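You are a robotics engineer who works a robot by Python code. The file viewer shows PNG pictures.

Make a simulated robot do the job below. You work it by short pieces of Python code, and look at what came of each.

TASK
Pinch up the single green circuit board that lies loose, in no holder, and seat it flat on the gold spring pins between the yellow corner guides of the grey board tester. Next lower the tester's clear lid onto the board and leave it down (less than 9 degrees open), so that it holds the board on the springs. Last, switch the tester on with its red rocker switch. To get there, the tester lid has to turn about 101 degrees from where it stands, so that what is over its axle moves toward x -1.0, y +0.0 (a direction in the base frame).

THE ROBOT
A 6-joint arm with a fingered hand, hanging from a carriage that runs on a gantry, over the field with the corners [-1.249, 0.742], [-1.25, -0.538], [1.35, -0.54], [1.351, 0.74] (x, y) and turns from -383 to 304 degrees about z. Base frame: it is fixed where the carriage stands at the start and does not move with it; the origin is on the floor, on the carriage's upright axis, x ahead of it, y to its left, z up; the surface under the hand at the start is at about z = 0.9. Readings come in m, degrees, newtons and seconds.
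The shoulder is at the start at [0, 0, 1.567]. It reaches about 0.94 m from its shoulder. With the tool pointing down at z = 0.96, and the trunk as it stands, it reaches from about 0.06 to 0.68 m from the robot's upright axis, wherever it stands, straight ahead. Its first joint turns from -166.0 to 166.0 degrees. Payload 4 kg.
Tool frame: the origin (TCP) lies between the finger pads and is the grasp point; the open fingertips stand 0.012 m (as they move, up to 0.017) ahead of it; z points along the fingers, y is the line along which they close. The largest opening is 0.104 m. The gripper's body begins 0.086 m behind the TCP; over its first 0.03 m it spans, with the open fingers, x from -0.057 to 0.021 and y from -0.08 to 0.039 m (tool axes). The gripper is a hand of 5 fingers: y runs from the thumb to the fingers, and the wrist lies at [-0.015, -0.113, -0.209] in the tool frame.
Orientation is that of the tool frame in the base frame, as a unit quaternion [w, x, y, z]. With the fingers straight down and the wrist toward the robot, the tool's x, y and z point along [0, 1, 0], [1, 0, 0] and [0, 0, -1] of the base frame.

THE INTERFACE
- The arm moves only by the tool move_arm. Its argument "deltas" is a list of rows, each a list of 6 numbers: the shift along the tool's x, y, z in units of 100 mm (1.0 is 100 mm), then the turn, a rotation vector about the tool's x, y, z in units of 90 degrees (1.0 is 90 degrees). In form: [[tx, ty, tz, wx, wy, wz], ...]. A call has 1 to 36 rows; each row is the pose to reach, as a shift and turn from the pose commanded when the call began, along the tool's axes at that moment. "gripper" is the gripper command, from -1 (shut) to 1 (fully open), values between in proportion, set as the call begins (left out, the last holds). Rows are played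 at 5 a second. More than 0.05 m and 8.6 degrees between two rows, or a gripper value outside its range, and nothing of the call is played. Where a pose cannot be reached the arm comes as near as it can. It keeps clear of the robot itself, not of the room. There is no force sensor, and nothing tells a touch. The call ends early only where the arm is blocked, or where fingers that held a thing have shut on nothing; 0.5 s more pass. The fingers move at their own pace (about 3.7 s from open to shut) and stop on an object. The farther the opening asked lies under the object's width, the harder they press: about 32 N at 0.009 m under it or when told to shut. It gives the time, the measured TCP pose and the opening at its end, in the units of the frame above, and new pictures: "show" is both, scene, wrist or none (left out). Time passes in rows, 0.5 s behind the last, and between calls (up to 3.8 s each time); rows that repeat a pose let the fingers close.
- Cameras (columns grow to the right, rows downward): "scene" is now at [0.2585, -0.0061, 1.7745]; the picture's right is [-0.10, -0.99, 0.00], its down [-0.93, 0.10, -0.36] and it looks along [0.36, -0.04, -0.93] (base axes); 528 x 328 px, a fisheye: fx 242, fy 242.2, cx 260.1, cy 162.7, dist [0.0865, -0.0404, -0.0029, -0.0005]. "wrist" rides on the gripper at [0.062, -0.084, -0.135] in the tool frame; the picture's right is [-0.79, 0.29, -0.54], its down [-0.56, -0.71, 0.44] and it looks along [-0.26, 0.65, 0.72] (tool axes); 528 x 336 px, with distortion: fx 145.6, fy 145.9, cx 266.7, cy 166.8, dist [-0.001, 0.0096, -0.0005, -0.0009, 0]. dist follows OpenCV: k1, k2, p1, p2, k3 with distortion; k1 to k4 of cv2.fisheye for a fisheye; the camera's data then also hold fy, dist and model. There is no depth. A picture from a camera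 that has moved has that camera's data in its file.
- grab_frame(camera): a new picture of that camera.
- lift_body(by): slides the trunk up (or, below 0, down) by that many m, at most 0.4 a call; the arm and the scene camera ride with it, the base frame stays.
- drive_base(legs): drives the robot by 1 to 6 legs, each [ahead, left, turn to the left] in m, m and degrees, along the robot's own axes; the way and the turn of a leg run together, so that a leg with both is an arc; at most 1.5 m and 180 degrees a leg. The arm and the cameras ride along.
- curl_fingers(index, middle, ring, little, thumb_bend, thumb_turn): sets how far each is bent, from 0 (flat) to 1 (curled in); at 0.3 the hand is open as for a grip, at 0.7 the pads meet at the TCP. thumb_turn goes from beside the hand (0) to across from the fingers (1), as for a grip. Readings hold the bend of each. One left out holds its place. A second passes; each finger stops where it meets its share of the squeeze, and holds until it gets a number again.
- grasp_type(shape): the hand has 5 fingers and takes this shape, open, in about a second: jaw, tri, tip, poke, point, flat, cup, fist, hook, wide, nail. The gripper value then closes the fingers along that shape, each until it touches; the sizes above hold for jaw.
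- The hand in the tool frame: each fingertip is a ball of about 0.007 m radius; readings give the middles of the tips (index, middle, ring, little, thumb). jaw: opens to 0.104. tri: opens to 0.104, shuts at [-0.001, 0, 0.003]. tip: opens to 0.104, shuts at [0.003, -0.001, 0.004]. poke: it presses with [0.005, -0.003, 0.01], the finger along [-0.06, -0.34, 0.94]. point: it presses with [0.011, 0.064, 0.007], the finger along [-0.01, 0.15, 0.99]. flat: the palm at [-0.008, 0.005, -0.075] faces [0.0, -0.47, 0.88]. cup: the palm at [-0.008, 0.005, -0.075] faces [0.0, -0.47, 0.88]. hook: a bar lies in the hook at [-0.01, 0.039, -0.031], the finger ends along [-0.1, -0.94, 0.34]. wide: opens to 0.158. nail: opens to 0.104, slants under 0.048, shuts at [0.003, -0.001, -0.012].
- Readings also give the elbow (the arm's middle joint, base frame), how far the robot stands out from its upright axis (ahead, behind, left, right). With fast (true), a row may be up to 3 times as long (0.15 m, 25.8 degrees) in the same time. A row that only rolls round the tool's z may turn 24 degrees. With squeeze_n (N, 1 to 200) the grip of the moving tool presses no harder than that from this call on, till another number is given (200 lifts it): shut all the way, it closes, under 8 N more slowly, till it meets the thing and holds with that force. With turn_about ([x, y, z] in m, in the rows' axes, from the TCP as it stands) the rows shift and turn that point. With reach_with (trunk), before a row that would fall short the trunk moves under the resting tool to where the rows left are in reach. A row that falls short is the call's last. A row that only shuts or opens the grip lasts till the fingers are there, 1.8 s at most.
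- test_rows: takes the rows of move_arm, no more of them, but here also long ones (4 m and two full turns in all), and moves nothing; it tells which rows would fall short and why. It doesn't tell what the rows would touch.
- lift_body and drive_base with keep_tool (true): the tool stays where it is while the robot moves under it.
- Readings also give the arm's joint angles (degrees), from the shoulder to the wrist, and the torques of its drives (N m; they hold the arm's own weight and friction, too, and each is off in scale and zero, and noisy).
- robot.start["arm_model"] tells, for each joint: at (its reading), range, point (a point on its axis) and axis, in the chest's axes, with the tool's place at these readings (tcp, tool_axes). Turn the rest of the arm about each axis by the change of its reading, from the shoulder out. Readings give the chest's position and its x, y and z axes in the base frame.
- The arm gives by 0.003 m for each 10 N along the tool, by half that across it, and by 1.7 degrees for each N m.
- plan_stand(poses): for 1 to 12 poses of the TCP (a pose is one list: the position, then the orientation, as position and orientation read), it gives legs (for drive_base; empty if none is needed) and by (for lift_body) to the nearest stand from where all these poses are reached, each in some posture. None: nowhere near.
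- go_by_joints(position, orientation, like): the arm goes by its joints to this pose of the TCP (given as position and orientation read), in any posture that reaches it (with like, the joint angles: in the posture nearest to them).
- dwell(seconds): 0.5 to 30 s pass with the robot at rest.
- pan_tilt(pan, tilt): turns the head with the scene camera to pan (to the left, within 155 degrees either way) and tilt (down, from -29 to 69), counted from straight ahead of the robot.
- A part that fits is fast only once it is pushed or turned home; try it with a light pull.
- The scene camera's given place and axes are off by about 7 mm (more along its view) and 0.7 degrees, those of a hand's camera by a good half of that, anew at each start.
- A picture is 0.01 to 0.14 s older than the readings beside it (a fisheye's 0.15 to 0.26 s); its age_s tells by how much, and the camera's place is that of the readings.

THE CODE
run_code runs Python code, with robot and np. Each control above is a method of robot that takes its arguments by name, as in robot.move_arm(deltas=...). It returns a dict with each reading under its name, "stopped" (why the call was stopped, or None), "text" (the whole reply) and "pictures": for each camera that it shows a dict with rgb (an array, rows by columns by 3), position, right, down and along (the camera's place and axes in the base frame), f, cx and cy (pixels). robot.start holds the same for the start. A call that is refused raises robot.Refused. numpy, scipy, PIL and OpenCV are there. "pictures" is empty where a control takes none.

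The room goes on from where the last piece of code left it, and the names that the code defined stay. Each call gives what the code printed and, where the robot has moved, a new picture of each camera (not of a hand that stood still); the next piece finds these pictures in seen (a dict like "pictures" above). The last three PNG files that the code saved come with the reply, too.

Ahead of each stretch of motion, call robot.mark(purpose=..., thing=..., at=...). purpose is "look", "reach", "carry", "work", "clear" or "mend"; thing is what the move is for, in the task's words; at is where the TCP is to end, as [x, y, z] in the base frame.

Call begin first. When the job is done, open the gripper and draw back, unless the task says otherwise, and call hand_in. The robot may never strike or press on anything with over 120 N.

Request:
begin()

```text
The code runs in /workdir/runs/start0.
t: 0.0
position: [0.663, 0.0526, 1.3038]
orientation: [0.0, 0.707, 0.707, 0.0]
opening: 0.1036
shape: jaw
bend: [0.3, 0.3, 0.3, 0.3, 0.3, 0.98]
fingertips: [[0.0107, 0.0583, 0.0024], [-0.01, 0.0599, 0.004], [-0.0316, 0.0585, 0.0007], [-0.0556, 0.0545, -0.0182], [-0.0001, -0.0591, 0.0018]]
joint angles: [-2.1, 43.9, 0.0, 88.8, -12.5, -95.8, 14.2]
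joint torques: [3.16, 23.48, -2.33, 5.94, -0.23, 0.73, -0.08]
elbow: [0.2864, 0.0138, 1.3194]
trunk travel left (down, up): [-0.517, 0.081]
robot x, y, heading: [-0.0039, -0.0022, 0.2]
stands out: [0.738, 0.094, 0.131, 0.094]
chest position: [0.0006, -0.0005, 1.5682]
chest axes: [[1.0, 0.0, 0.0], [0.0, 1.0, 0.0], [0.0, 0.0, 1.0]]
head pan, tilt: [-5.9, 68.8]
at 0 s; pictures: scene, wrist
```

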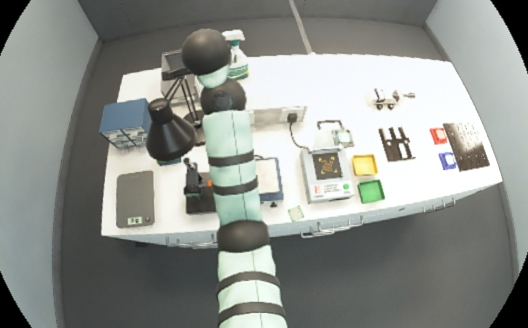

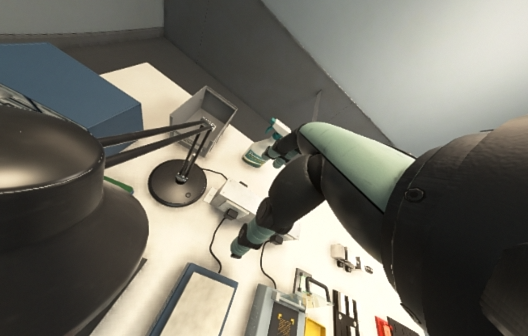

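```python
import cv2, json
from PIL import Image
s=robot.start
print(s.keys())
for k,v in s.items():
    if k not in('pictures','text'): print(k,v)
for c,p in s['pictures'].items():
    print(c,{k:v for k,v in p.items() if k!='rgb'})
def crop(p,x0,y0,x1,y1,sc,name):
    im=p['rgb'] if isinstance(p,dict) else p
    im=np.asarray(im,dtype=np.uint8)
    Image.fromarray(im[y0:y1,x0:x1]).resize((int((x1-x0)*sc),int((y1-y0)*sc)),Image.BICUBIC).save(name)
crop(s['pictures']['scene'],0,0,528,328,3,'a.png')
crop(s['pictures']['scene'],270,100,410,240,8,'b.png')
crop(s['pictures']['wrist'],0,0,528,336,3,'c.png')
```

```text
dict_keys(['stopped', 'text', 't', 'position', 'orientation', 'opening', 'shape', 'bend', 'fingertips', 'joint angles', 'joint torques', 'elbow', 'trunk travel left (down, up)', 'robot x, y, heading', 'stands out', 'chest position', 'chest axes', 'head pan, tilt', 'pictures', 'arm_model'])
stopped None
t 0.0
position [0.663, 0.0526, 1.3038]
orientation [0.0, 0.707, 0.707, 0.0]
opening 0.1036
shape jaw
bend [0.3, 0.3, 0.3, 0.3, 0.3, 0.98]
fingertips [[0.0107, 0.0583, 0.0024], [-0.01, 0.0599, 0.004], [-0.0316, 0.0585, 0.0007], [-0.0556, 0.0545, -0.0182], [-0.0001, -0.0591, 0.0018]]
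joint angles [-2.1, 43.9, 0.0, 88.8, -12.5, -95.8, 14.2]
joint torques [3.16, 23.48, -2.33, 5.94, -0.23, 0.73, -0.08]
elbow [0.2864, 0.0138, 1.3194]
trunk travel left (down, up) [-0.517, 0.081]
robot x, y, heading [-0.0039, -0.0022, 0.2]
stands out [0.738, 0.094, 0.131, 0.094]
chest position [0.0006, -0.0005, 1.5682]
chest axes [[1.0, 0.0, 0.0], [0.0, 1.0, 0.0], [0.0, 0.0, 1.0]]
head pan, tilt [-5.9, 68.8]
arm_model {'at': [-2.11, 43.9, 0.0, 88.78, -12.53, -95.84, 14.15], 'range': [[-164.0, 164.0], [-66.0, 124.0], [0.0, 0.0], [2.0, 147.0], [-84.0, 84.0], [-115.0, 115.0], [-172.0, 172.0]], 'point': [[0.0, 0.0, 0.1028], [0.0, 0.0, 0.0], [0.0781, 0.0029, -0.0812], [0.2875, 0.0106, -0.2448], [0.4936, 0.0182, -0.1057], [0.549, 0.0372, -0.0539], [0.5912, 0.0372, -0.1099]], 'axis': [[0.0, 0.0, -1.0], [0.0369, -0.9993, 0.0], [0.0, 0.0, 0.0], [0.0369, -0.9993, 0.0], [0.6774, 0.025, -0.7352], [0.1954, -0.9696, 0.1471], [0.6017, 0.0001, -0.7987]], 'slides': [False, False, False, False, False, False, False], 'tcp': [0.6625, 0.0522, -0.2632], 'tool_axes': [[-0.0001, 1.0, 0.0], [1.0, 0.0001, -0.0001], [-0.0001, 0.0, -1.0]]}
scene {'position': array([ 0.2585, -0.0061,  1.7745]), 'right': array([-0.103 , -0.9947,  0.    ]), 'down': array([-0.9271,  0.096 , -0.3624]), 'along': array([ 0.3604, -0.0373, -0.932 ]), 'f': 242.0, 'cx': 260.1, 'cy': 162.7, 'fy': 242.2, 'dist': array([ 0.0865, -0.0404, -0.0029, -0.0005]), 'model': 'fisheye', 'age_s': 0.232}
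wrist {'position': array([0.5788, 0.1142, 1.4386]), 'right': array([ 0.2873, -0.7894,  0.5425]), 'down': array([-0.7064, -0.5572, -0.4365]), 'along': array([ 0.6469, -0.2579, -0.7177]), 'f': 145.6, 'cx': 266.7, 'cy': 166.8, 'fy': 145.9, 'dist': array([-0.001 ,  0.0096, -0.0005, -0.0009,  0.    ]), 'model': 'radial', 'age_s': 0.043}
at 0 s; pictures: a.png, b.png, c.png
```

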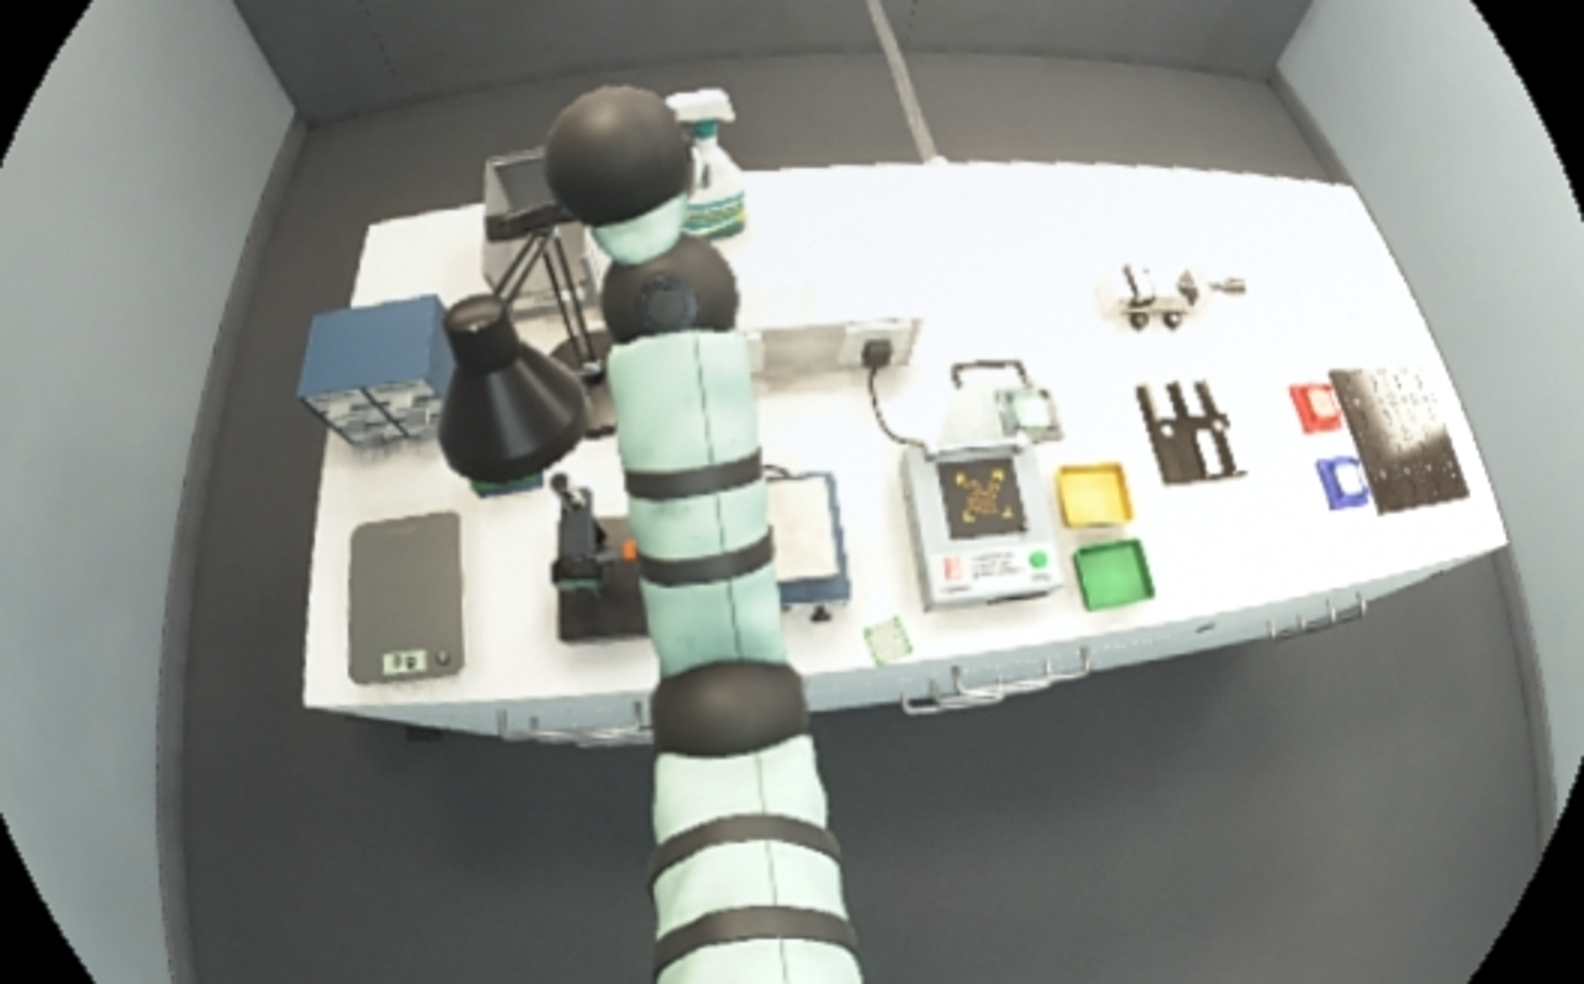

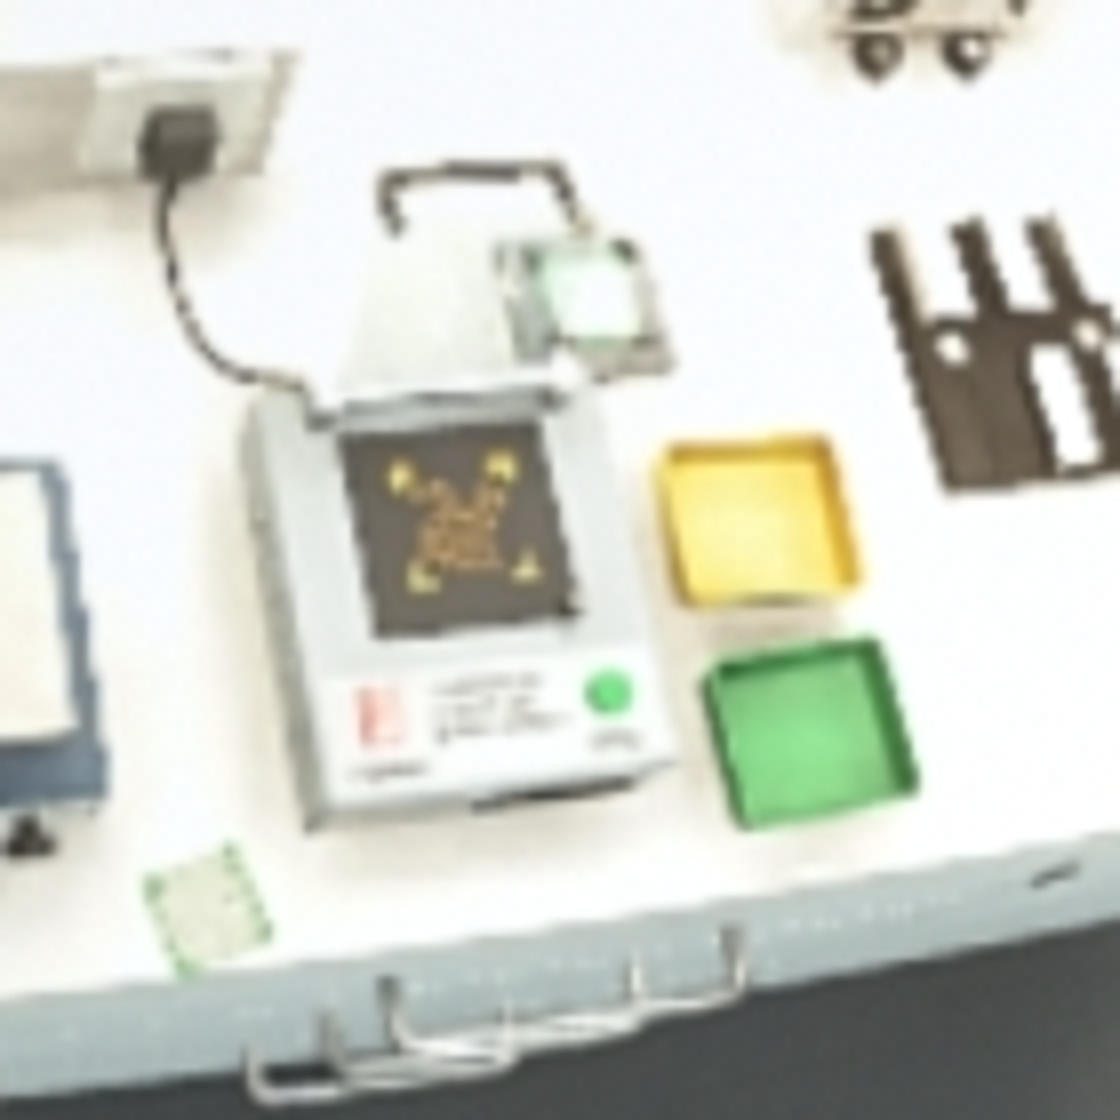

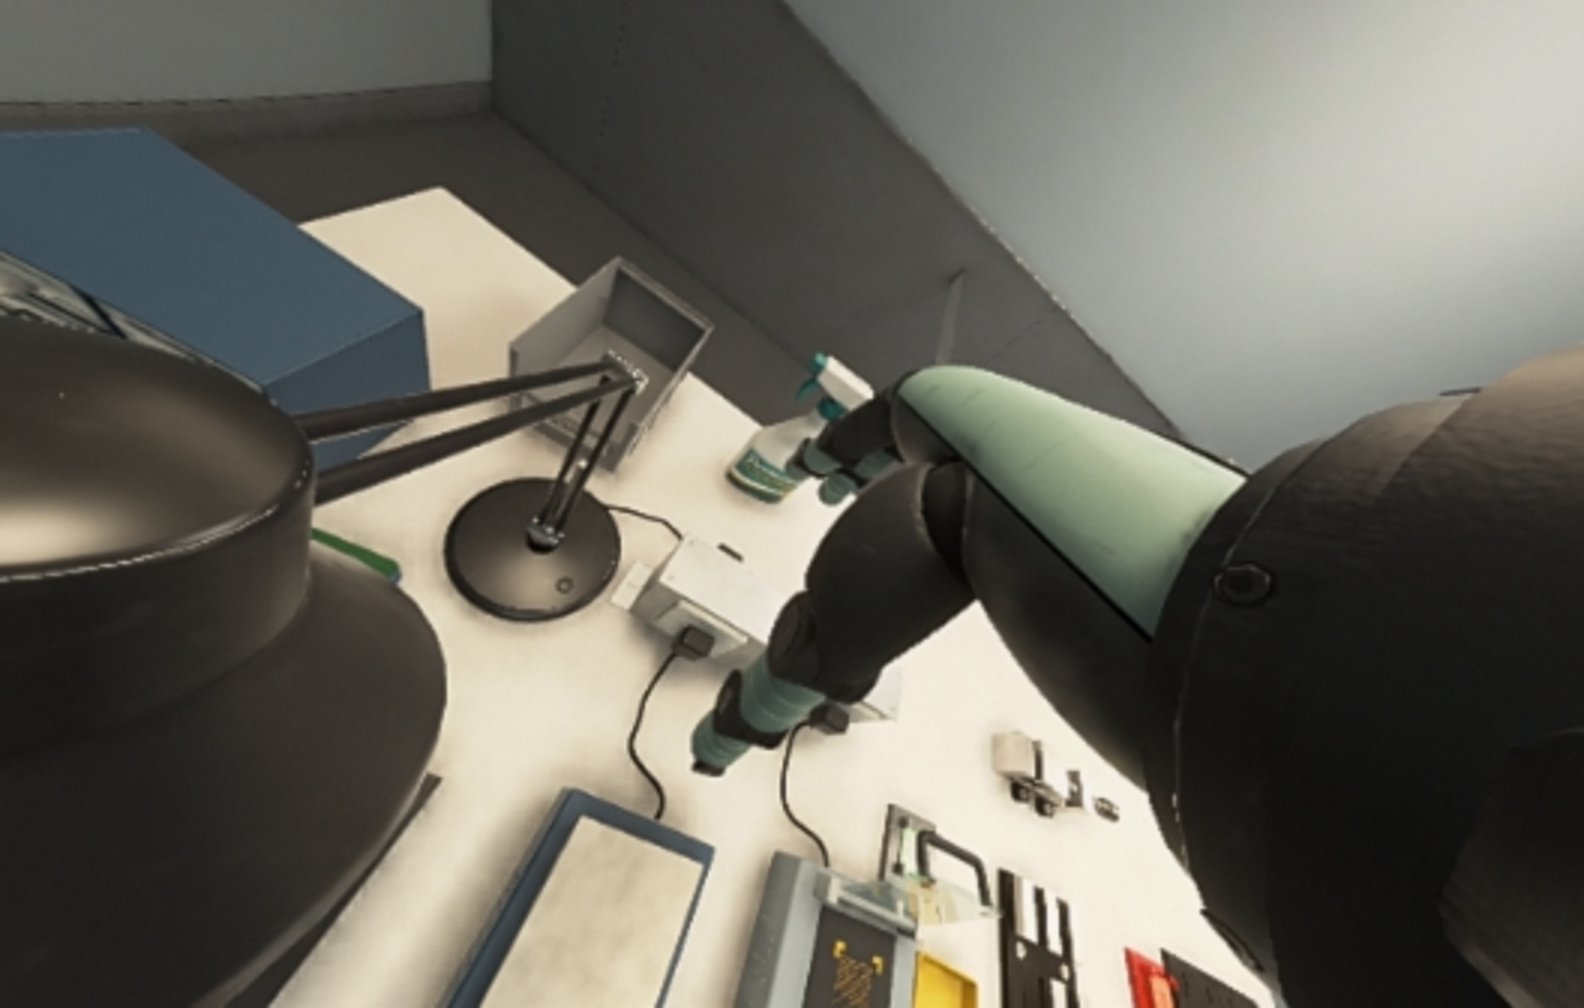

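```python
from scipy.spatial.transform import Rotation as Rot
def KD(p):
    return np.array([[p['f'],0,p['cx']],[0,p.get('fy',p['f']),p['cy']],[0,0,1.]]), np.array(p['dist'],float)
def Rc(p): return np.array([p['right'],p['down'],p['along']],float).T
def ray(p,uv):
    K,D=KD(p); uv=np.array(uv,float).reshape(-1,1,2)
    n=(cv2.fisheye.undistortPoints(uv,K,D) if p['model']=='fisheye' else cv2.undistortPointsIter(uv,K,D,None,None,(3,100,1e-9))).reshape(-1,2)
    d=np.c_[n,np.ones(len(n))]@Rc(p).T
    return d/np.linalg.norm(d,axis=1,keepdims=True)
def hit(p,uv,z):
    d=ray(p,uv); o=np.array(p['position'])
    return o+d*((z-o[2])/d[:,2])[:,None]
def proj(p,X):
    K,D=KD(p); X=(np.array(X,float).reshape(-1,3)-p['position'])@Rc(p)
    if p['model']=='fisheye': return cv2.fisheye.projectPoints(X.reshape(-1,1,3),np.zeros(3),np.zeros(3),K,D)[0].reshape(-1,2)
    return cv2.projectPoints(X,np.zeros(3),np.zeros(3),K,D)[0].reshape(-1,2)
def tri(obs):
    A=np.zeros((3,3));b=np.zeros(3)
    for p,uv in obs:
        d=ray(p,uv)[0];M=np.eye(3)-np.outer(d,d);A+=M;b+=M@p['position']
    X=np.linalg.solve(A,b)
    return X,[np.round(proj(p,X)[0]-uv,1) for p,uv in obs]
def ortho(p,xr,yr,z,res,name=None,grid=0.02):
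    # top view: up=+x, right=-y
    xs=np.arange(xr[1],xr[0],-res); ys=np.arange(yr[1],yr[0],-res)
    X,Y=np.meshgrid(xs,ys,indexing='ij')
    uv=proj(p,np.c_[X.ravel(),Y.ravel(),np.full(X.size,z)]).astype(np.float32).reshape(*X.shape,2)
    im=cv2.remap(np.asarray(p['rgb'],np.uint8),uv[...,0],uv[...,1],cv2.INTER_CUBIC)
    if grid:
        for x in np.arange(np.ceil(xr[0]/grid)*grid,xr[1],grid):
            r=int(round((xr[1]-x)/res)); cv2.line(im,(0,r),(12,r),(255,0,0),1); cv2.putText(im,'%.3f'%x,(14,r+4),0,0.4,(255,0,0),1)
            for y in np.arange(np.ceil(yr[0]/grid)*grid,yr[1],grid):
                c=int(round((yr[1]-y)/res)); cv2.circle(im,(c,r),1,(255,0,0),-1)
        for y in np.arange(np.ceil(yr[0]/grid)*grid,yr[1],grid):
            c=int(round((yr[1]-y)/res)); cv2.line(im,(c,0),(c,12),(255,0,0),1); cv2.putText(im,'%.2f'%y,(c-18,24),0,0.4,(255,0,0),1)
    if name: Image.fromarray(im).save(name)
    return im
np.set_printoptions(precision=4,suppress=True)
S0=s['pictures']['scene'];W0=s['pictures']['wrist']
def cp(x0,y0,sc,pts): return (np.array(pts,float)+0.5)/sc-0.5+[x0,y0]
print('board',hit(S0,cp(270,100,8,[(142,877),(235,843),(275,940),(180,978)]),0.9))
print('guides',hit(S0,cp(270,100,8,[(398,472),(503,463),(528,570),(420,582)]),0.96))
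print(tri([(S0,cp(270,100,8,(398,472))),(W0,cp(0,0,3,(839,946)))]))
print(tri([(S0,cp(270,100,8,(503,463))),(W0,cp(0,0,3,(877,962)))]))
print('handle',tri([(S0,cp(270,100,8,(388,180))),(W0,cp(0,0,3,(925,838)))]))
print('handle',tri([(S0,cp(270,100,8,(558,168))),(W0,cp(0,0,3,(978,862)))]))
print('lamp', hit(S0,cp(0,0,3,[(477,315),(585,400),(510,480)]),1.35),hit(S0,cp(0,0,3,[(477,315),(585,400),(510,480)]),1.2))
ortho(S0,(0.3,0.9),(-0.6,0.3),0.9,0.0007,'a.png',0.05)
```

```text
board [[ 0.4055 -0.1212  0.9   ]
 [ 0.4162 -0.1661  0.9   ]
 [ 0.3695 -0.1778  0.9   ]
 [ 0.3576 -0.1322  0.9   ]]
guides [[ 0.5672 -0.2578  0.96  ]
 [ 0.5666 -0.309   0.96  ]
 [ 0.5135 -0.3097  0.96  ]
 [ 0.5133 -0.2577  0.96  ]]
(array([ 0.5613, -0.253 ,  0.9783]), [array([ 0.2, -0.3]), array([-0.3,  0.3])])
(array([ 0.5612, -0.3036,  0.9759]), [array([ 0.1, -0.1]), array([-0.2,  0.1])])
handle (array([ 0.6511, -0.2422,  1.0854]), [array([ 0.1, -0.3]), array([-0.3,  0.3])])
handle (array([ 0.6557, -0.322 ,  1.0767]), [array([ 0.1, -0.2]), array([-0.1,  0.1])])
lamp [[0.5834 0.187  1.35  ]
 [0.5004 0.102  1.35  ]
 [0.4473 0.1527 1.35  ]] [[0.6983 0.2552 1.2   ]
 [0.5858 0.1402 1.2   ]
 [0.514  0.2088 1.2   ]]
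at 0 s; pictures: a.png
```

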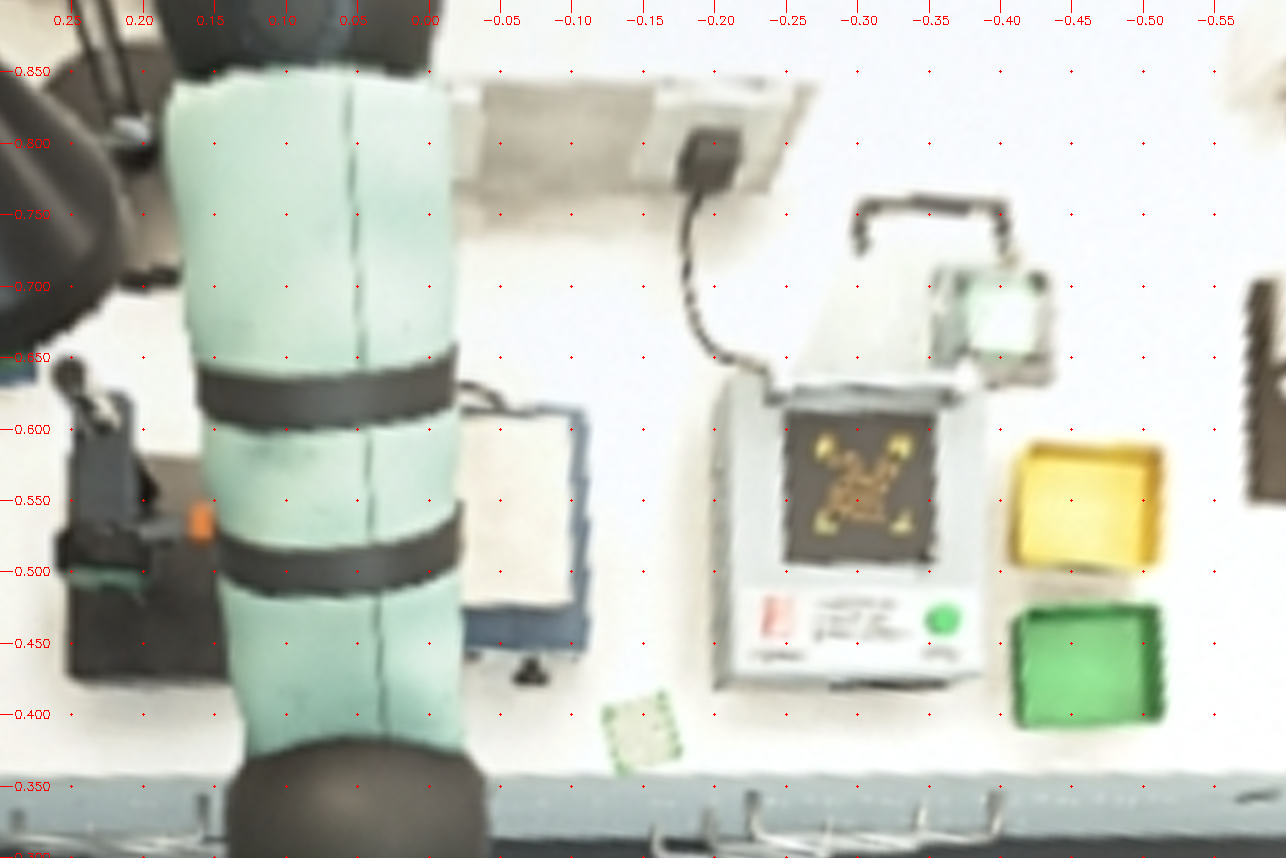

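```python
from scipy.optimize import least_squares
AM=s['arm_model']
def fk(q,chest=(0,0,1.567),hd=0,full=False):
    R=np.eye(3);t=np.zeros(3);pts=[]
    for i in range(7):
        a=np.array(AM['axis'][i]);p=np.array(AM['point'][i])
        pts.append(R@p+t)
        if np.linalg.norm(a)<.5: continue
        Ri=Rot.from_rotvec(a/np.linalg.norm(a)*np.radians(q[i]-AM['at'][i])).as_matrix()
        t=t+R@(p-Ri@p);R=R@Ri
    H=Rot.from_euler('z',hd,degrees=True).as_matrix()
    P=H@(R@np.array(AM['tcp'])+t)+chest; RR=H@R@np.array(AM['tool_axes']).T
    if full: return P,RR,np.array(pts)@H.T+chest
    return P,RR
idx=[0,1,3,4,5,6]
def ik(P,R,q0,chest=(0,0,1.567),hd=0):
    lo=np.array(AM['range'])[idx,0];hi=np.array(AM['range'])[idx,1]
    def f(x):
        q=np.zeros(7);q[idx]=x;p,r=fk(q,chest,hd)
        return np.r_[(p-P),0.2*Rot.from_matrix(r@R.T).as_rotvec()]
    r=least_squares(f,np.clip(np.array(q0,float)[idx],lo+.01,hi-.01),bounds=(lo,hi),xtol=1e-12,ftol=1e-12,gtol=1e-14)
    q=np.zeros(7);q[idx]=r.x
    return q,np.linalg.norm(r.fun)
R0=np.array([[0,1,0],[1,0,0],[0,0,-1.]]).T
def ori(yaw=0,tilt=0,roll=0):
    # tilt>0: fingers point ahead (+x)
    return (Rot.from_euler('z',yaw,degrees=True)*Rot.from_euler('y',-tilt,degrees=True)*Rot.from_euler('x',roll,degrees=True)).as_matrix()@R0
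def q2R(q): return Rot.from_quat([q[1],q[2],q[3],q[0]]).as_matrix()
def R2q(R):
    q=Rot.from_matrix(R).as_quat();return [float(q[3]),float(q[0]),float(q[1]),float(q[2])]
poses={'hover':((0.387,-0.149,1.03),ori(-14)),'pick':((0.387,-0.149,0.905),ori(-14)),'pick76':((0.387,-0.149,0.905),ori(76)),'place':((0.535,-0.279,0.98),ori(0)),'placeh':((0.535,-0.279,1.05),ori(0)),
'lid0':((0.653,-0.282,1.08),ori(0,-30)),'lid0h':((0.68,-0.282,1.14),ori(0,-30)),'lid0b':((0.653,-0.282,1.08),ori(0,-10)),'lid1':((0.5,-0.282,1.02),ori(0,35)),'sw':((0.45,-0.228,0.96),ori(0,0))}
for ch in [(0,0,1.567),(0.1,-0.15,1.567),(0.15,-0.2,1.567),(0.2,-0.2,1.62),(0.15,-0.28,1.567)]:
    print(ch)
    for k,(P,R) in poses.items():
        q,e=ik(np.array(P),R,[10,20,0,70,0,-40,0],ch)
        print('  ',k,q.round(0),round(e,4),fk(q,ch,0,True)[2][3].round(2))
print(tri([(S0,cp(0,0,3,(477,313))),(W0,cp(0,0,3,(60,430)))]))
```

```text
(0, 0, 1.567)
   hover [ 35.  -7.   0. 113. -33. -67.  15.] 0.0 [-0.01  0.    1.19]
   pick [ 30.  -7.   0.  91. -14. -46.  -3.] 0.0 [-0.01  0.01  1.19]
   pick76 [ 45.  33.   0.  28. -77. -58. -51.] 0.0 [ 0.17 -0.17  1.27]
   place [ 40.  28.   0.  58. -37. -49.  -4.] 0.0 [ 0.16 -0.13  1.25]
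   placeh [ 42.  28.   0.  70. -50. -59.  10.] 0.0 [ 0.16 -0.14  1.25]
   lid0 [ 25.  64.   0.  12.  -5. -62. -20.] 0.0408 [ 0.32 -0.15  1.44]
   lid0h [ 24.  69.   0.  12.  -5. -65. -19.] 0.0446 [ 0.33 -0.15  1.47]
   lid0b [ 30.  63.   0.  11. -20. -48. -12.] 0.0 [ 0.31 -0.17  1.43]
   lid1 [ 55.  14.   0.  67. -53. -13.  -8.] 0.0 [ 0.07 -0.1   1.21]
   sw [ 43.  11.   0.  79. -44. -53.   0.] 0.0 [ 0.08 -0.07  1.21]
(0.1, -0.15, 1.567)
   hover [-26. -26.   0. 129.  55. -62. -17.] 0.0 [-0.02 -0.21  1.21]
   pick [-15. -26.   0. 105.  23. -43.   7.] 0.0 [-0.03 -0.18  1.21]
   pick76 [ 34.  -2.   0.  81. -84. -57. -28.] 0.0302 [ 0.12 -0.16  1.19]
   place [ 32.   0.   0.  96. -37. -58.   7.] 0.0 [ 0.13 -0.17  1.19]
   placeh [ 36.   5.   0. 106. -63. -67.  31.] 0.0 [ 0.16 -0.19  1.2 ]
   lid0 [ 12.  37.   0.  65.  17. -95. -29.] 0.0 [ 0.35 -0.21  1.29]
   lid0h [  13.   43.    0.   64.    9. -100.  -21.] 0.0 [ 0.38 -0.21  1.32]
   lid0b [ 25.  28.   0.  80. -58. -77.  35.] 0.0 [ 0.29 -0.24  1.25]
   lid1 [ 53. -15.   0.  99. -52. -14.  -5.] 0.0 [ 0.06 -0.1   1.19]
   sw [ 31. -15.   0. 107. -33. -55.   2.] 0.0 [ 0.05 -0.12  1.19]
(0.15, -0.2, 1.567)
   hover [-58. -29.   0. 131.  84. -56. -17.] 0.0102 [ 0.07 -0.32  1.22]
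   pick [-55. -29.   0. 105.  54. -46.  19.] 0.0 [ 0.06 -0.32  1.22]
   pick76 [ 31. -12.   0.  92. -84. -56. -25.] 0.0241 [ 0.12 -0.18  1.19]
   place [ 27. -10.   0. 107. -32. -59.   6.] 0.0 [ 0.12 -0.19  1.19]
   placeh [ 33.  -5.   0. 117. -62. -68.  33.] 0.0 [ 0.15 -0.2   1.19]
   lid0 [  10.   26.    0.   83.    6. -102.  -15.] 0.0 [ 0.35 -0.23  1.25]
   lid0h [  10.   33.    0.   82.    4. -109.  -13.] 0.0 [ 0.38 -0.24  1.27]
   lid0b [ 23.  23.   0.  91. -83. -80.  63.] 0.0 [ 0.32 -0.27  1.24]
   lid1 [ 58. -25.   0. 106. -56. -13.  -8.] 0.0 [ 0.08 -0.09  1.21]
   sw [ 21. -26.   0. 115. -21. -52.  -1.] 0.0 [ 0.03 -0.15  1.21]
(0.2, -0.2, 1.62)
   hover [-80. -36.   0. 122.  84. -55.  10.] 0.0155 [ 0.17 -0.39  1.29]
   pick [-88. -31.   0.  93.  66. -50.  46.] 0.0 [ 0.2  -0.36  1.28]
   pick76 [ 43. -14.   0.  81. -84. -59. -42.] 0.0052 [ 0.16 -0.16  1.25]
   place [ 32. -17.   0. 103. -30. -49.  -3.] 0.0 [ 0.14 -0.16  1.25]
   placeh [ 36. -16.   0. 115. -45. -60.  11.] 0.0 [ 0.14 -0.16  1.25]
   lid0 [ 10.  17.   0.  87.   9. -98. -19.] 0.0 [ 0.34 -0.23  1.27]
   lid0h [  11.   23.    0.   89.    5. -106.  -15.] 0.0 [ 0.38 -0.23  1.29]
   lid0b [ 24.   9.   0.  98. -55. -77.  33.] 0.0 [ 0.29 -0.24  1.25]
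   lid1 [ 84. -25.   0.  92. -77. -14. -23.] 0.0 [ 0.19 -0.08  1.26]
   sw [ 30. -31.   0. 108. -24. -41.  -9.] 0.0 [ 0.06 -0.12  1.28]
(0.15, -0.28, 1.567)
   hover [-66. -23.   0. 125.  84. -56. -10.] 0.0335 [ 0.11 -0.38  1.21]
   pick [-73. -18.   0.  98.  74. -51.  16.] 0.0 [ 0.13 -0.36  1.2 ]
   pick76 [ 16. -12.   0.  93. -80. -52. -15.] 0.0 [ 0.11 -0.27  1.19]
   place [  4. -14.   0. 110.  -5. -59.   1.] 0.0 [ 0.1  -0.28  1.19]
   placeh [  6. -13.   0. 121. -12. -71.   6.] 0.0 [ 0.1  -0.27  1.19]
   lid0 [   2.   25.    0.   85.    1. -103.   -3.] 0.0 [ 0.34 -0.29  1.24]
   lid0h [   2.   32.    0.   85.    1. -109.   -2.] 0.0 [ 0.38 -0.29  1.27]
   lid0b [ -4.  14.   0. 100.  37. -87. -34.] 0.0 [ 0.28 -0.27  1.21]
   lid1 [ 15. -32.   0. 110. -15.  -6.  -3.] 0.0 [-0.01 -0.24  1.23]
   sw [-19. -26.   0. 115.  18. -52.   1.] 0.0 [ 0.03 -0.32  1.21]
(array([0.6013, 0.1957, 1.3275]), [array([0.6, 0.4]), array([-3.6, -3.6])])
at 0 s; pictures: none, as the robot has not moved
```

```python
poses['lid0c']=((0.653,-0.282,1.08),ori(0,-20));poses['lid0ch']=((0.67,-0.282,1.13),ori(0,-20));poses['lid1b']=((0.5,-0.282,1.02),ori(0,55))
for ch in [(0.03,-0.16,1.567),(0.03,-0.2,1.567),(0.0,-0.2,1.567)]:
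    print(ch)
    for k,(P,R) in poses.items():
        q,e=ik(np.array(P),R,[10,20,0,70,0,-40,0],ch)
        print('  ',k,q.round(0),round(e,4),fk(q,ch,0,True)[2][3].round(2))
```

```text
(0.03, -0.16, 1.567)
   hover [-21. -14.   0. 120.  54. -65. -22.] 0.0 [-0.02 -0.18  1.19]
   pick [-13. -16.   0.  98.  23. -46.   5.] 0.0 [-0.04 -0.17  1.2 ]
   pick76 [ 29.  11.   0.  65. -84. -54. -24.] 0.0079 [ 0.13 -0.21  1.21]
   place [ 24.   9.   0.  86. -27. -57.   3.] 0.0 [ 0.12 -0.2   1.2 ]
   placeh [ 26.  11.   0.  96. -44. -67.  20.] 0.0 [ 0.13 -0.21  1.21]
   lid0 [ 13.  53.   0.  34. -10. -80.  -4.] 0.0 [ 0.34 -0.24  1.37]
   lid0h [ 13.  62.   0.  27. -11. -82.  -2.] 0.0 [ 0.37 -0.24  1.42]
   lid0b [ 18.  35.   0.  66. -29. -73.  12.] 0.0 [ 0.27 -0.24  1.28]
   lid1 [ 37.  -8.   0.  93. -36. -14.  -3.] 0.0 [ 0.02 -0.15  1.19]
   sw [ 20.  -6.   0.  99. -22. -56.   2.] 0.0 [ 0.03 -0.16  1.19]
   lid0c [ 16.  43.   0.  53. -25. -79.   9.] 0.0 [ 0.3  -0.24  1.32]
   lid0ch [ 17.  49.   0.  51. -38. -82.  21.] 0.0 [ 0.33 -0.25  1.35]
   lid1b [ 42.  -6.   0.  75. -45.  17. -14.] 0.0 [ 0.03 -0.16  1.19]
(0.03, -0.2, 1.567)
   hover [-32. -10.   0. 118.  71. -63. -29.] 0.0 [ 0.01 -0.22  1.19]
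   pick [-25. -14.   0.  96.  33. -47.   7.] 0.0 [-0.02 -0.22  1.19]
   pick76 [ 23.  10.   0.  69. -84. -53. -19.] 0.0 [ 0.12 -0.24  1.2 ]
   place [ 17.   7.   0.  89. -20. -58.   3.] 0.0 [ 0.11 -0.22  1.2 ]
   placeh [ 20.   9.   0.  99. -34. -69.  17.] 0.0 [ 0.12 -0.23  1.2 ]
   lid0 [ 10.  50.   0.  39. -10. -83.  -0.] 0.0 [ 0.34 -0.25  1.36]
   lid0h [ 10.  59.   0.  34. -15. -85.   5.] 0.0 [ 0.37 -0.26  1.4 ]
   lid0b [ 13.  33.   0.  69. -24. -75.  11.] 0.0 [ 0.26 -0.25  1.27]
   lid1 [ 28. -12.   0.  97. -28. -14.  -2.] 0.0 [-0.   -0.18  1.19]
   sw [ 11.  -8.   0. 101. -12. -56.   1.] 0.0 [ 0.02 -0.2   1.19]
   lid0c [ 12.  41.   0.  57. -23. -81.  11.] 0.0 [ 0.3  -0.26  1.31]
   lid0ch [ 14.  47.   0.  54. -39. -84.  25.] 0.0 [ 0.32 -0.27  1.34]
   lid1b [ 33. -10.   0.  80. -35.  19. -12.] 0.0 [ 0.01 -0.18  1.19]
(0.0, -0.2, 1.567)
   hover [-28.  -6.   0. 114.  66. -64. -28.] 0.0 [-0.   -0.2   1.19]
   pick [-21. -10.   0.  93.  31. -47.   6.] 0.0 [-0.03 -0.21  1.19]
   pick76 [ 21.  14.   0.  63. -79. -53. -22.] 0.0 [ 0.12 -0.25  1.21]
   place [ 16.  11.   0.  83. -17. -57.   2.] 0.0 [ 0.1  -0.23  1.21]
   placeh [ 18.  12.   0.  94. -29. -68.  13.] 0.0 [ 0.11 -0.24  1.21]
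   lid0 [  9.  64.   0.  12.  -3. -68.  -6.] 0.005 [ 0.35 -0.25  1.43]
   lid0h [  8.  69.   0.  12.  -3. -72.  -5.] 0.0095 [ 0.36 -0.25  1.47]
   lid0b [ 12.  38.   0.  60. -17. -71.   5.] 0.0 [ 0.26 -0.25  1.3 ]
   lid1 [ 25.  -8.   0.  93. -24. -14.  -2.] 0.0 [-0.01 -0.2   1.19]
   sw [ 10.  -3.   0.  97. -10. -56.   1.] 0.0 [ 0.01 -0.2   1.19]
   lid0c [ 10.  47.   0.  45. -12. -75.   2.] 0.0 [ 0.3  -0.25  1.34]
   lid0ch [ 11.  52.   0.  45. -18. -80.   7.] 0.0 [ 0.31 -0.26  1.37]
   lid1b [ 28.  -6.   0.  76. -30.  19. -10.] 0.0 [-0.   -0.2   1.19]
at 0 s; pictures: none, as the robot has not moved
```

```python
LOG=[]
def keep(r):
    global last
    last=r;LOG.append(r)
    print({k:r[k] for k in ('stopped','t','position','orientation','opening','joint angles','joint torques') if k in r})
    return r
robot.mark(purpose='reach',thing='loose green circuit board',at=[0.693,-0.097,1.304])
r=keep(robot.drive_base(legs=[[0.03,-0.15,0]]))
print(r['text'])
S1=r['pictures']['scene']
W1=robot.grab_frame(camera='wrist')['pictures']['wrist']
crop(S1,0,0,528,328,3,'a.png');crop(W1,0,0,528,336,3,'b.png')
```

```text
{'stopped': None, 't': 1.5, 'position': [0.692, -0.0955, 1.3038], 'orientation': [0.0, 0.707, 0.707, 0.0], 'opening': 0.1036, 'joint angles': [-2.1, 43.9, 0.0, 88.8, -12.5, -95.8, 14.1], 'joint torques': [3.43, 23.27, -2.57, 5.64, -0.26, 0.72, -0.14]}
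t: 1.5
position: [0.692, -0.0955, 1.3038]
orientation: [0.0, 0.707, 0.707, 0.0]
opening: 0.1036
shape: jaw
bend: [0.3, 0.3, 0.3, 0.3, 0.3, 0.98]
fingertips: [[0.0107, 0.0583, 0.0024], [-0.01, 0.0599, 0.004], [-0.0316, 0.0585, 0.0007], [-0.0556, 0.0545, -0.0182], [-0.0001, -0.0591, 0.0018]]
joint angles: [-2.1, 43.9, 0.0, 88.8, -12.5, -95.8, 14.1]
joint torques: [3.43, 23.27, -2.57, 5.64, -0.26, 0.72, -0.14]
elbow: [0.3175, -0.1395, 1.3241]
trunk travel left (down, up): [-0.517, 0.081]
robot x, y, heading: [0.0324, -0.1485, -0.3]
stands out: [0.738, 0.094, 0.131, 0.094]
chest position: [0.0303, -0.1484, 1.5668]
chest axes: [[1.0, 0.0, 0.0], [0.0, 1.0, 0.0], [0.0, 0.0, 1.0]]
head pan, tilt: [-5.9, 68.8]
at 2 s; pictures: scene, wrist, a.png, b.png
```

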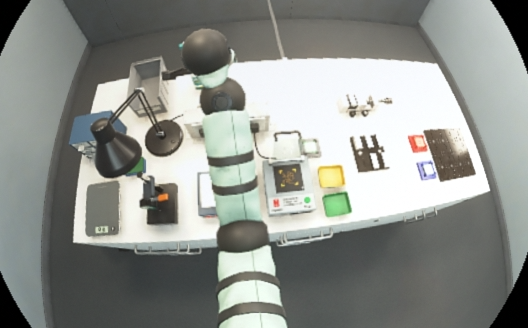

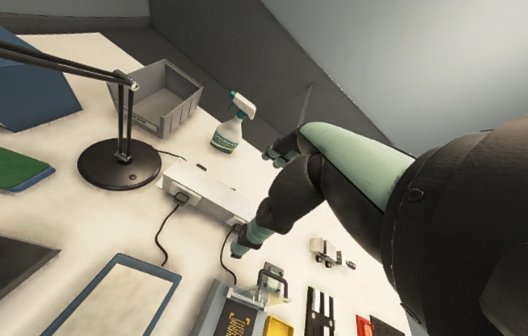

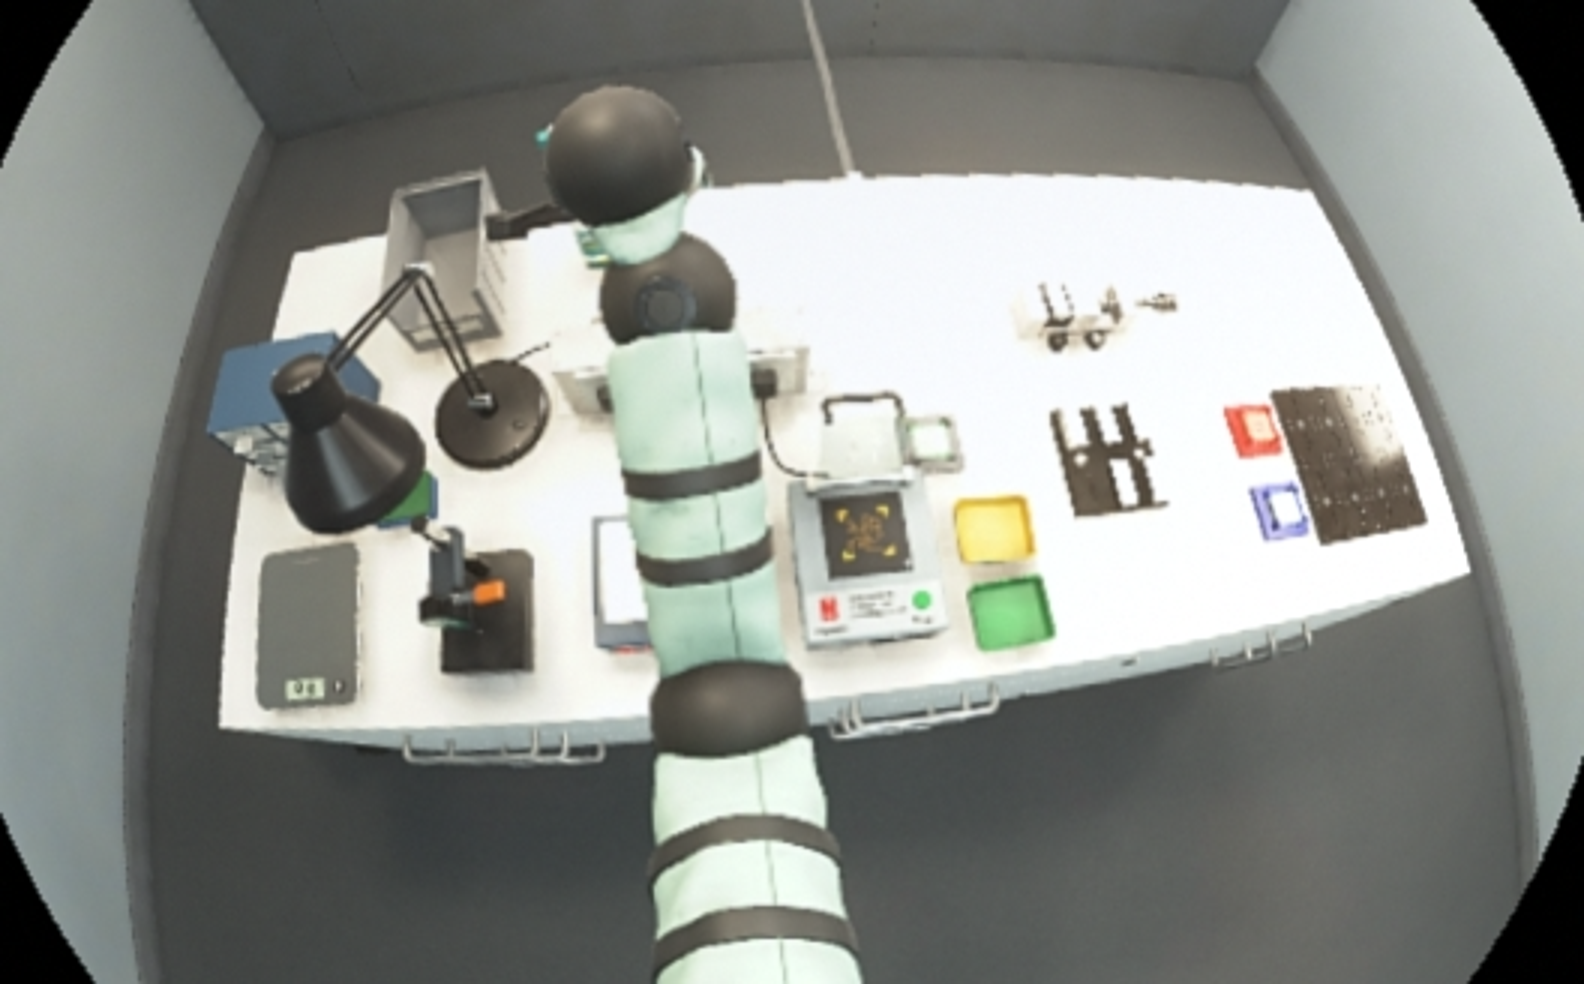

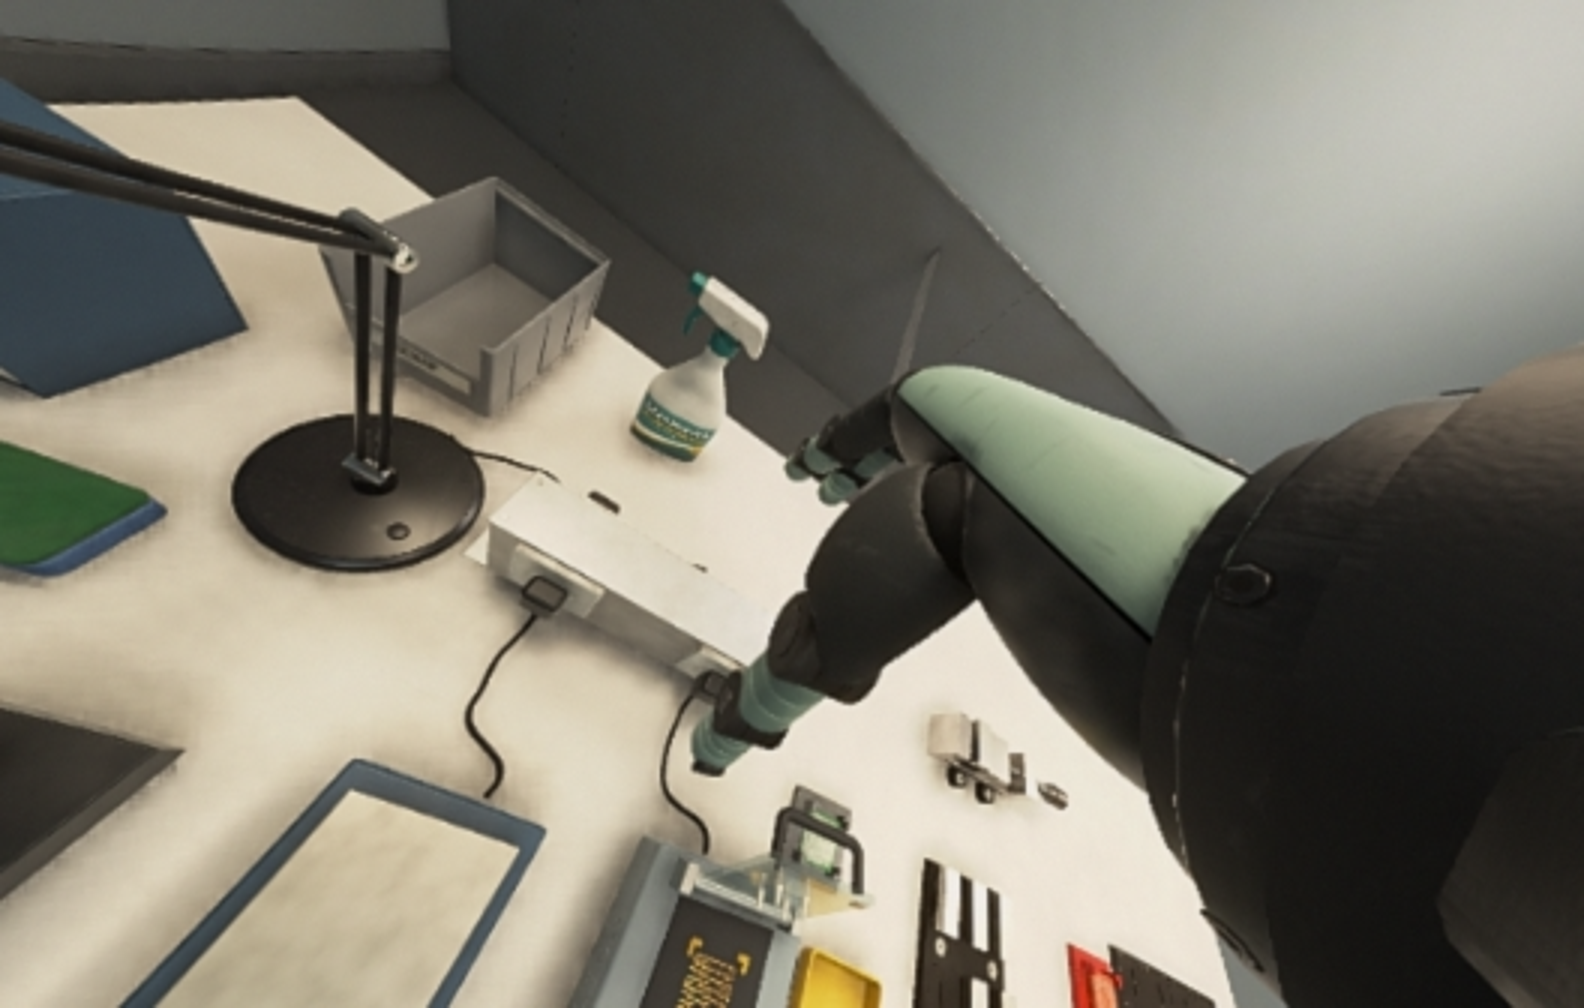

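```python
CP=np.array([0.6925,-0.0957,1.3038]);CR=R0.copy()
def rows_of(path):
    return [list(map(float,np.r_[CR.T@(np.array(P)-CP)/0.1,Rot.from_matrix(CR.T@R).as_rotvec()/(np.pi/2)])) for P,R in path]
def line(P0,R0_,P1,R1,n,ease=True):
    rv=Rot.from_matrix(R0_.T@R1).as_rotvec();out=[]
    for i in range(1,n+1):
        u=i/n
        if ease: u=0.5*u+0.5*(3*u*u-2*u**3)
        out.append((np.array(P0)+(np.array(P1)-P0)*u,R0_@Rot.from_rotvec(rv*u).as_matrix()))
    return out
def steps(path):
    pp=[(CP,CR)]+list(path)
    return max(np.linalg.norm(a[0]-b[0]) for a,b in zip(pp,pp[1:])),max(np.degrees(Rot.from_matrix(a[1].T@b[1]).magnitude()) for a,b in zip(pp,pp[1:]))
def go(path,**kw):
    global CP,CR
    r=robot.move_arm(deltas=rows_of(path),**kw);keep(r)
    if r['stopped'] is None: CP,CR=np.array(path[-1][0],float),path[-1][1]
    else: print(r['text'])
    print('err mm',(np.array(r['position'])-CP)*1000,'deg',np.degrees(Rot.from_matrix(q2R(r['orientation'])@CR.T).as_rotvec()))
    return r
CH=(0.03,-0.148,1.567)
def sim(path):
    q=last['joint angles']
    for P,R in path:
        q,e=ik(np.array(P),R,q,CH);print(np.round(P,3),q.round(0),round(e,4))
qa=np.array(last['joint angles']);Pm=np.array([0.48,-0.145,1.10]);Rm=ori(-3)
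qb,e=ik(Pm,Rm,[0,10,0,100,0,-70,0],CH);print(qb,e)
n=9;path=line(CP,CR,Pm,Rm,n)
# take the wrist's side angles linearly, so it passes its singular posture smoothly
def smooth_wrist(path,qa,qb):
    out=[];q=qa.copy();n=len(path)
    for i,(P,R) in enumerate(path[:-1]):
        u=(i+1)/n;j5=qa[4]+(qb[4]-qa[4])*u
        def f(x):
            qq=np.array([x[0],x[1],0,x[2],j5,x[3],x[4]]);p,r=fk(qq,CH)
            return np.r_[(p-P)*10,0.2*Rot.from_matrix(r@R.T).as_rotvec()]
        x=least_squares(f,q[[0,1,3,5,6]]).x;q=np.array([x[0],x[1],0,x[2],j5,x[3],x[4]])
        out.append((P,Rot.from_matrix(fk(q,CH)[1]).as_matrix()))
    return out+[path[-1]]
path=smooth_wrist(path,qa,qb)
sim(path);print(steps(path))
print(robot.test_rows(deltas=rows_of(path))['text'])
```

```text
[ -8.9084   2.4367   0.     117.4585  47.8252 -80.3539 -37.8562] 3.8795292917801796e-14
[ 0.677 -0.099  1.289] [ -2.  40.   0.  93.  -6. -96.   8.] 0.0
[ 0.655 -0.104  1.268] [ -3.  36.   0.  97.   1. -96.   2.] 0.0
[ 0.63  -0.11   1.243] [ -3.  30.   0. 102.   8. -95.  -5.] 0.0
[ 0.601 -0.117  1.216] [ -3.  24.   0. 107.  14. -94. -11.] 0.0
[ 0.572 -0.124  1.188] [ -3.  18.   0. 111.  21. -91. -17.] 0.0
[ 0.543 -0.13   1.16 ] [ -4.  13.   0. 114.  28. -88. -22.] 0.0
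[ 0.517 -0.136  1.136] [ -6.   8.   0. 116.  34. -85. -28.] 0.0
[ 0.495 -0.141  1.115] [ -7.   4.   0. 117.  42. -82. -34.] 0.0
[ 0.48  -0.145  1.1  ] [ -9.   2.   0. 117.  48. -80. -38.] 0.0
(np.float64(0.041360359935163286), np.float64(1.4330694612693844))
every row is in reach
fingertips at the last pose, as now bent (base frame): [[0.538, -0.138, 1.097], [0.538, -0.159, 1.096], [0.537, -0.18, 1.1], [0.532, -0.204, 1.118], [0.421, -0.143, 1.098]]
at 2 s; pictures: scene, wrist
```

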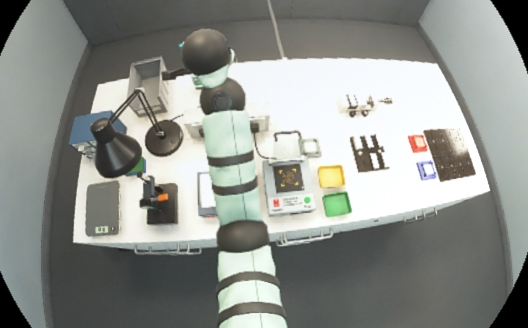

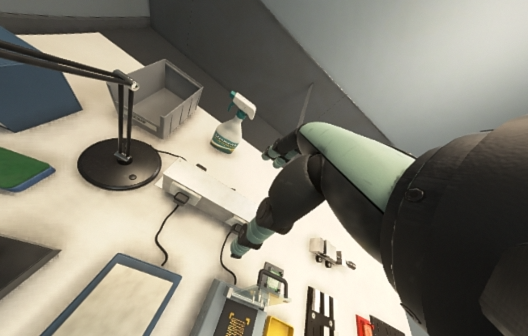

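```python
Pm=np.array([0.47,-0.145,1.08]);Rm=ori(-1)
qb,e=ik(Pm,Rm,[0,10,0,100,0,-70,0],CH)
path=smooth_wrist(line(CP,CR,Pm,Rm,10),qa,qb);print(steps(path))
robot.mark(purpose='reach',thing='loose green circuit board',at=[0.387,-0.149,0.91])
r=go(path,show='both')
S2=r['pictures']['scene']
def grab(c,n=6):
    ps=[robot.grab_frame(camera=c)['pictures'][c] for _ in range(n)]
    p=dict(ps[-1]);p['f32']=np.mean([np.asarray(x['rgb'],float) for x in ps],0);p['rgb']=np.clip(p['f32']+.5,0,255).astype(np.uint8)
    p['tcp']=np.array(last['position']);p['R']=q2R(last['orientation']);p['CP']=CP.copy();p['CR']=CR.copy();p['tips']=np.array(last['fingertips'])
    return p
W2=grab('wrist',1);S2=grab('scene',1)
crop(W2,0,0,528,336,3,'a.png');crop(W2,110,170,370,336,6,'b.png')
```

```text
(np.float64(0.03960692383510748), np.float64(0.13164610641089292))
{'stopped': None, 't': 4.0, 'position': [0.4708, -0.1483, 1.0796], 'orientation': [-0.001, 0.714, 0.701, -0.001], 'opening': 0.1036, 'joint angles': [3.4, -3.1, 0.0, 117.5, -6.4, -77.6, 4.4], 'joint torques': [2.8, 9.57, -2.63, 7.13, -0.29, 0.62, -0.18]}
err mm [ 0.8 -3.3 -0.4] deg [ 0.0014  0.162  -0.0528]
at 4 s; pictures: scene, wrist, a.png, b.png
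```

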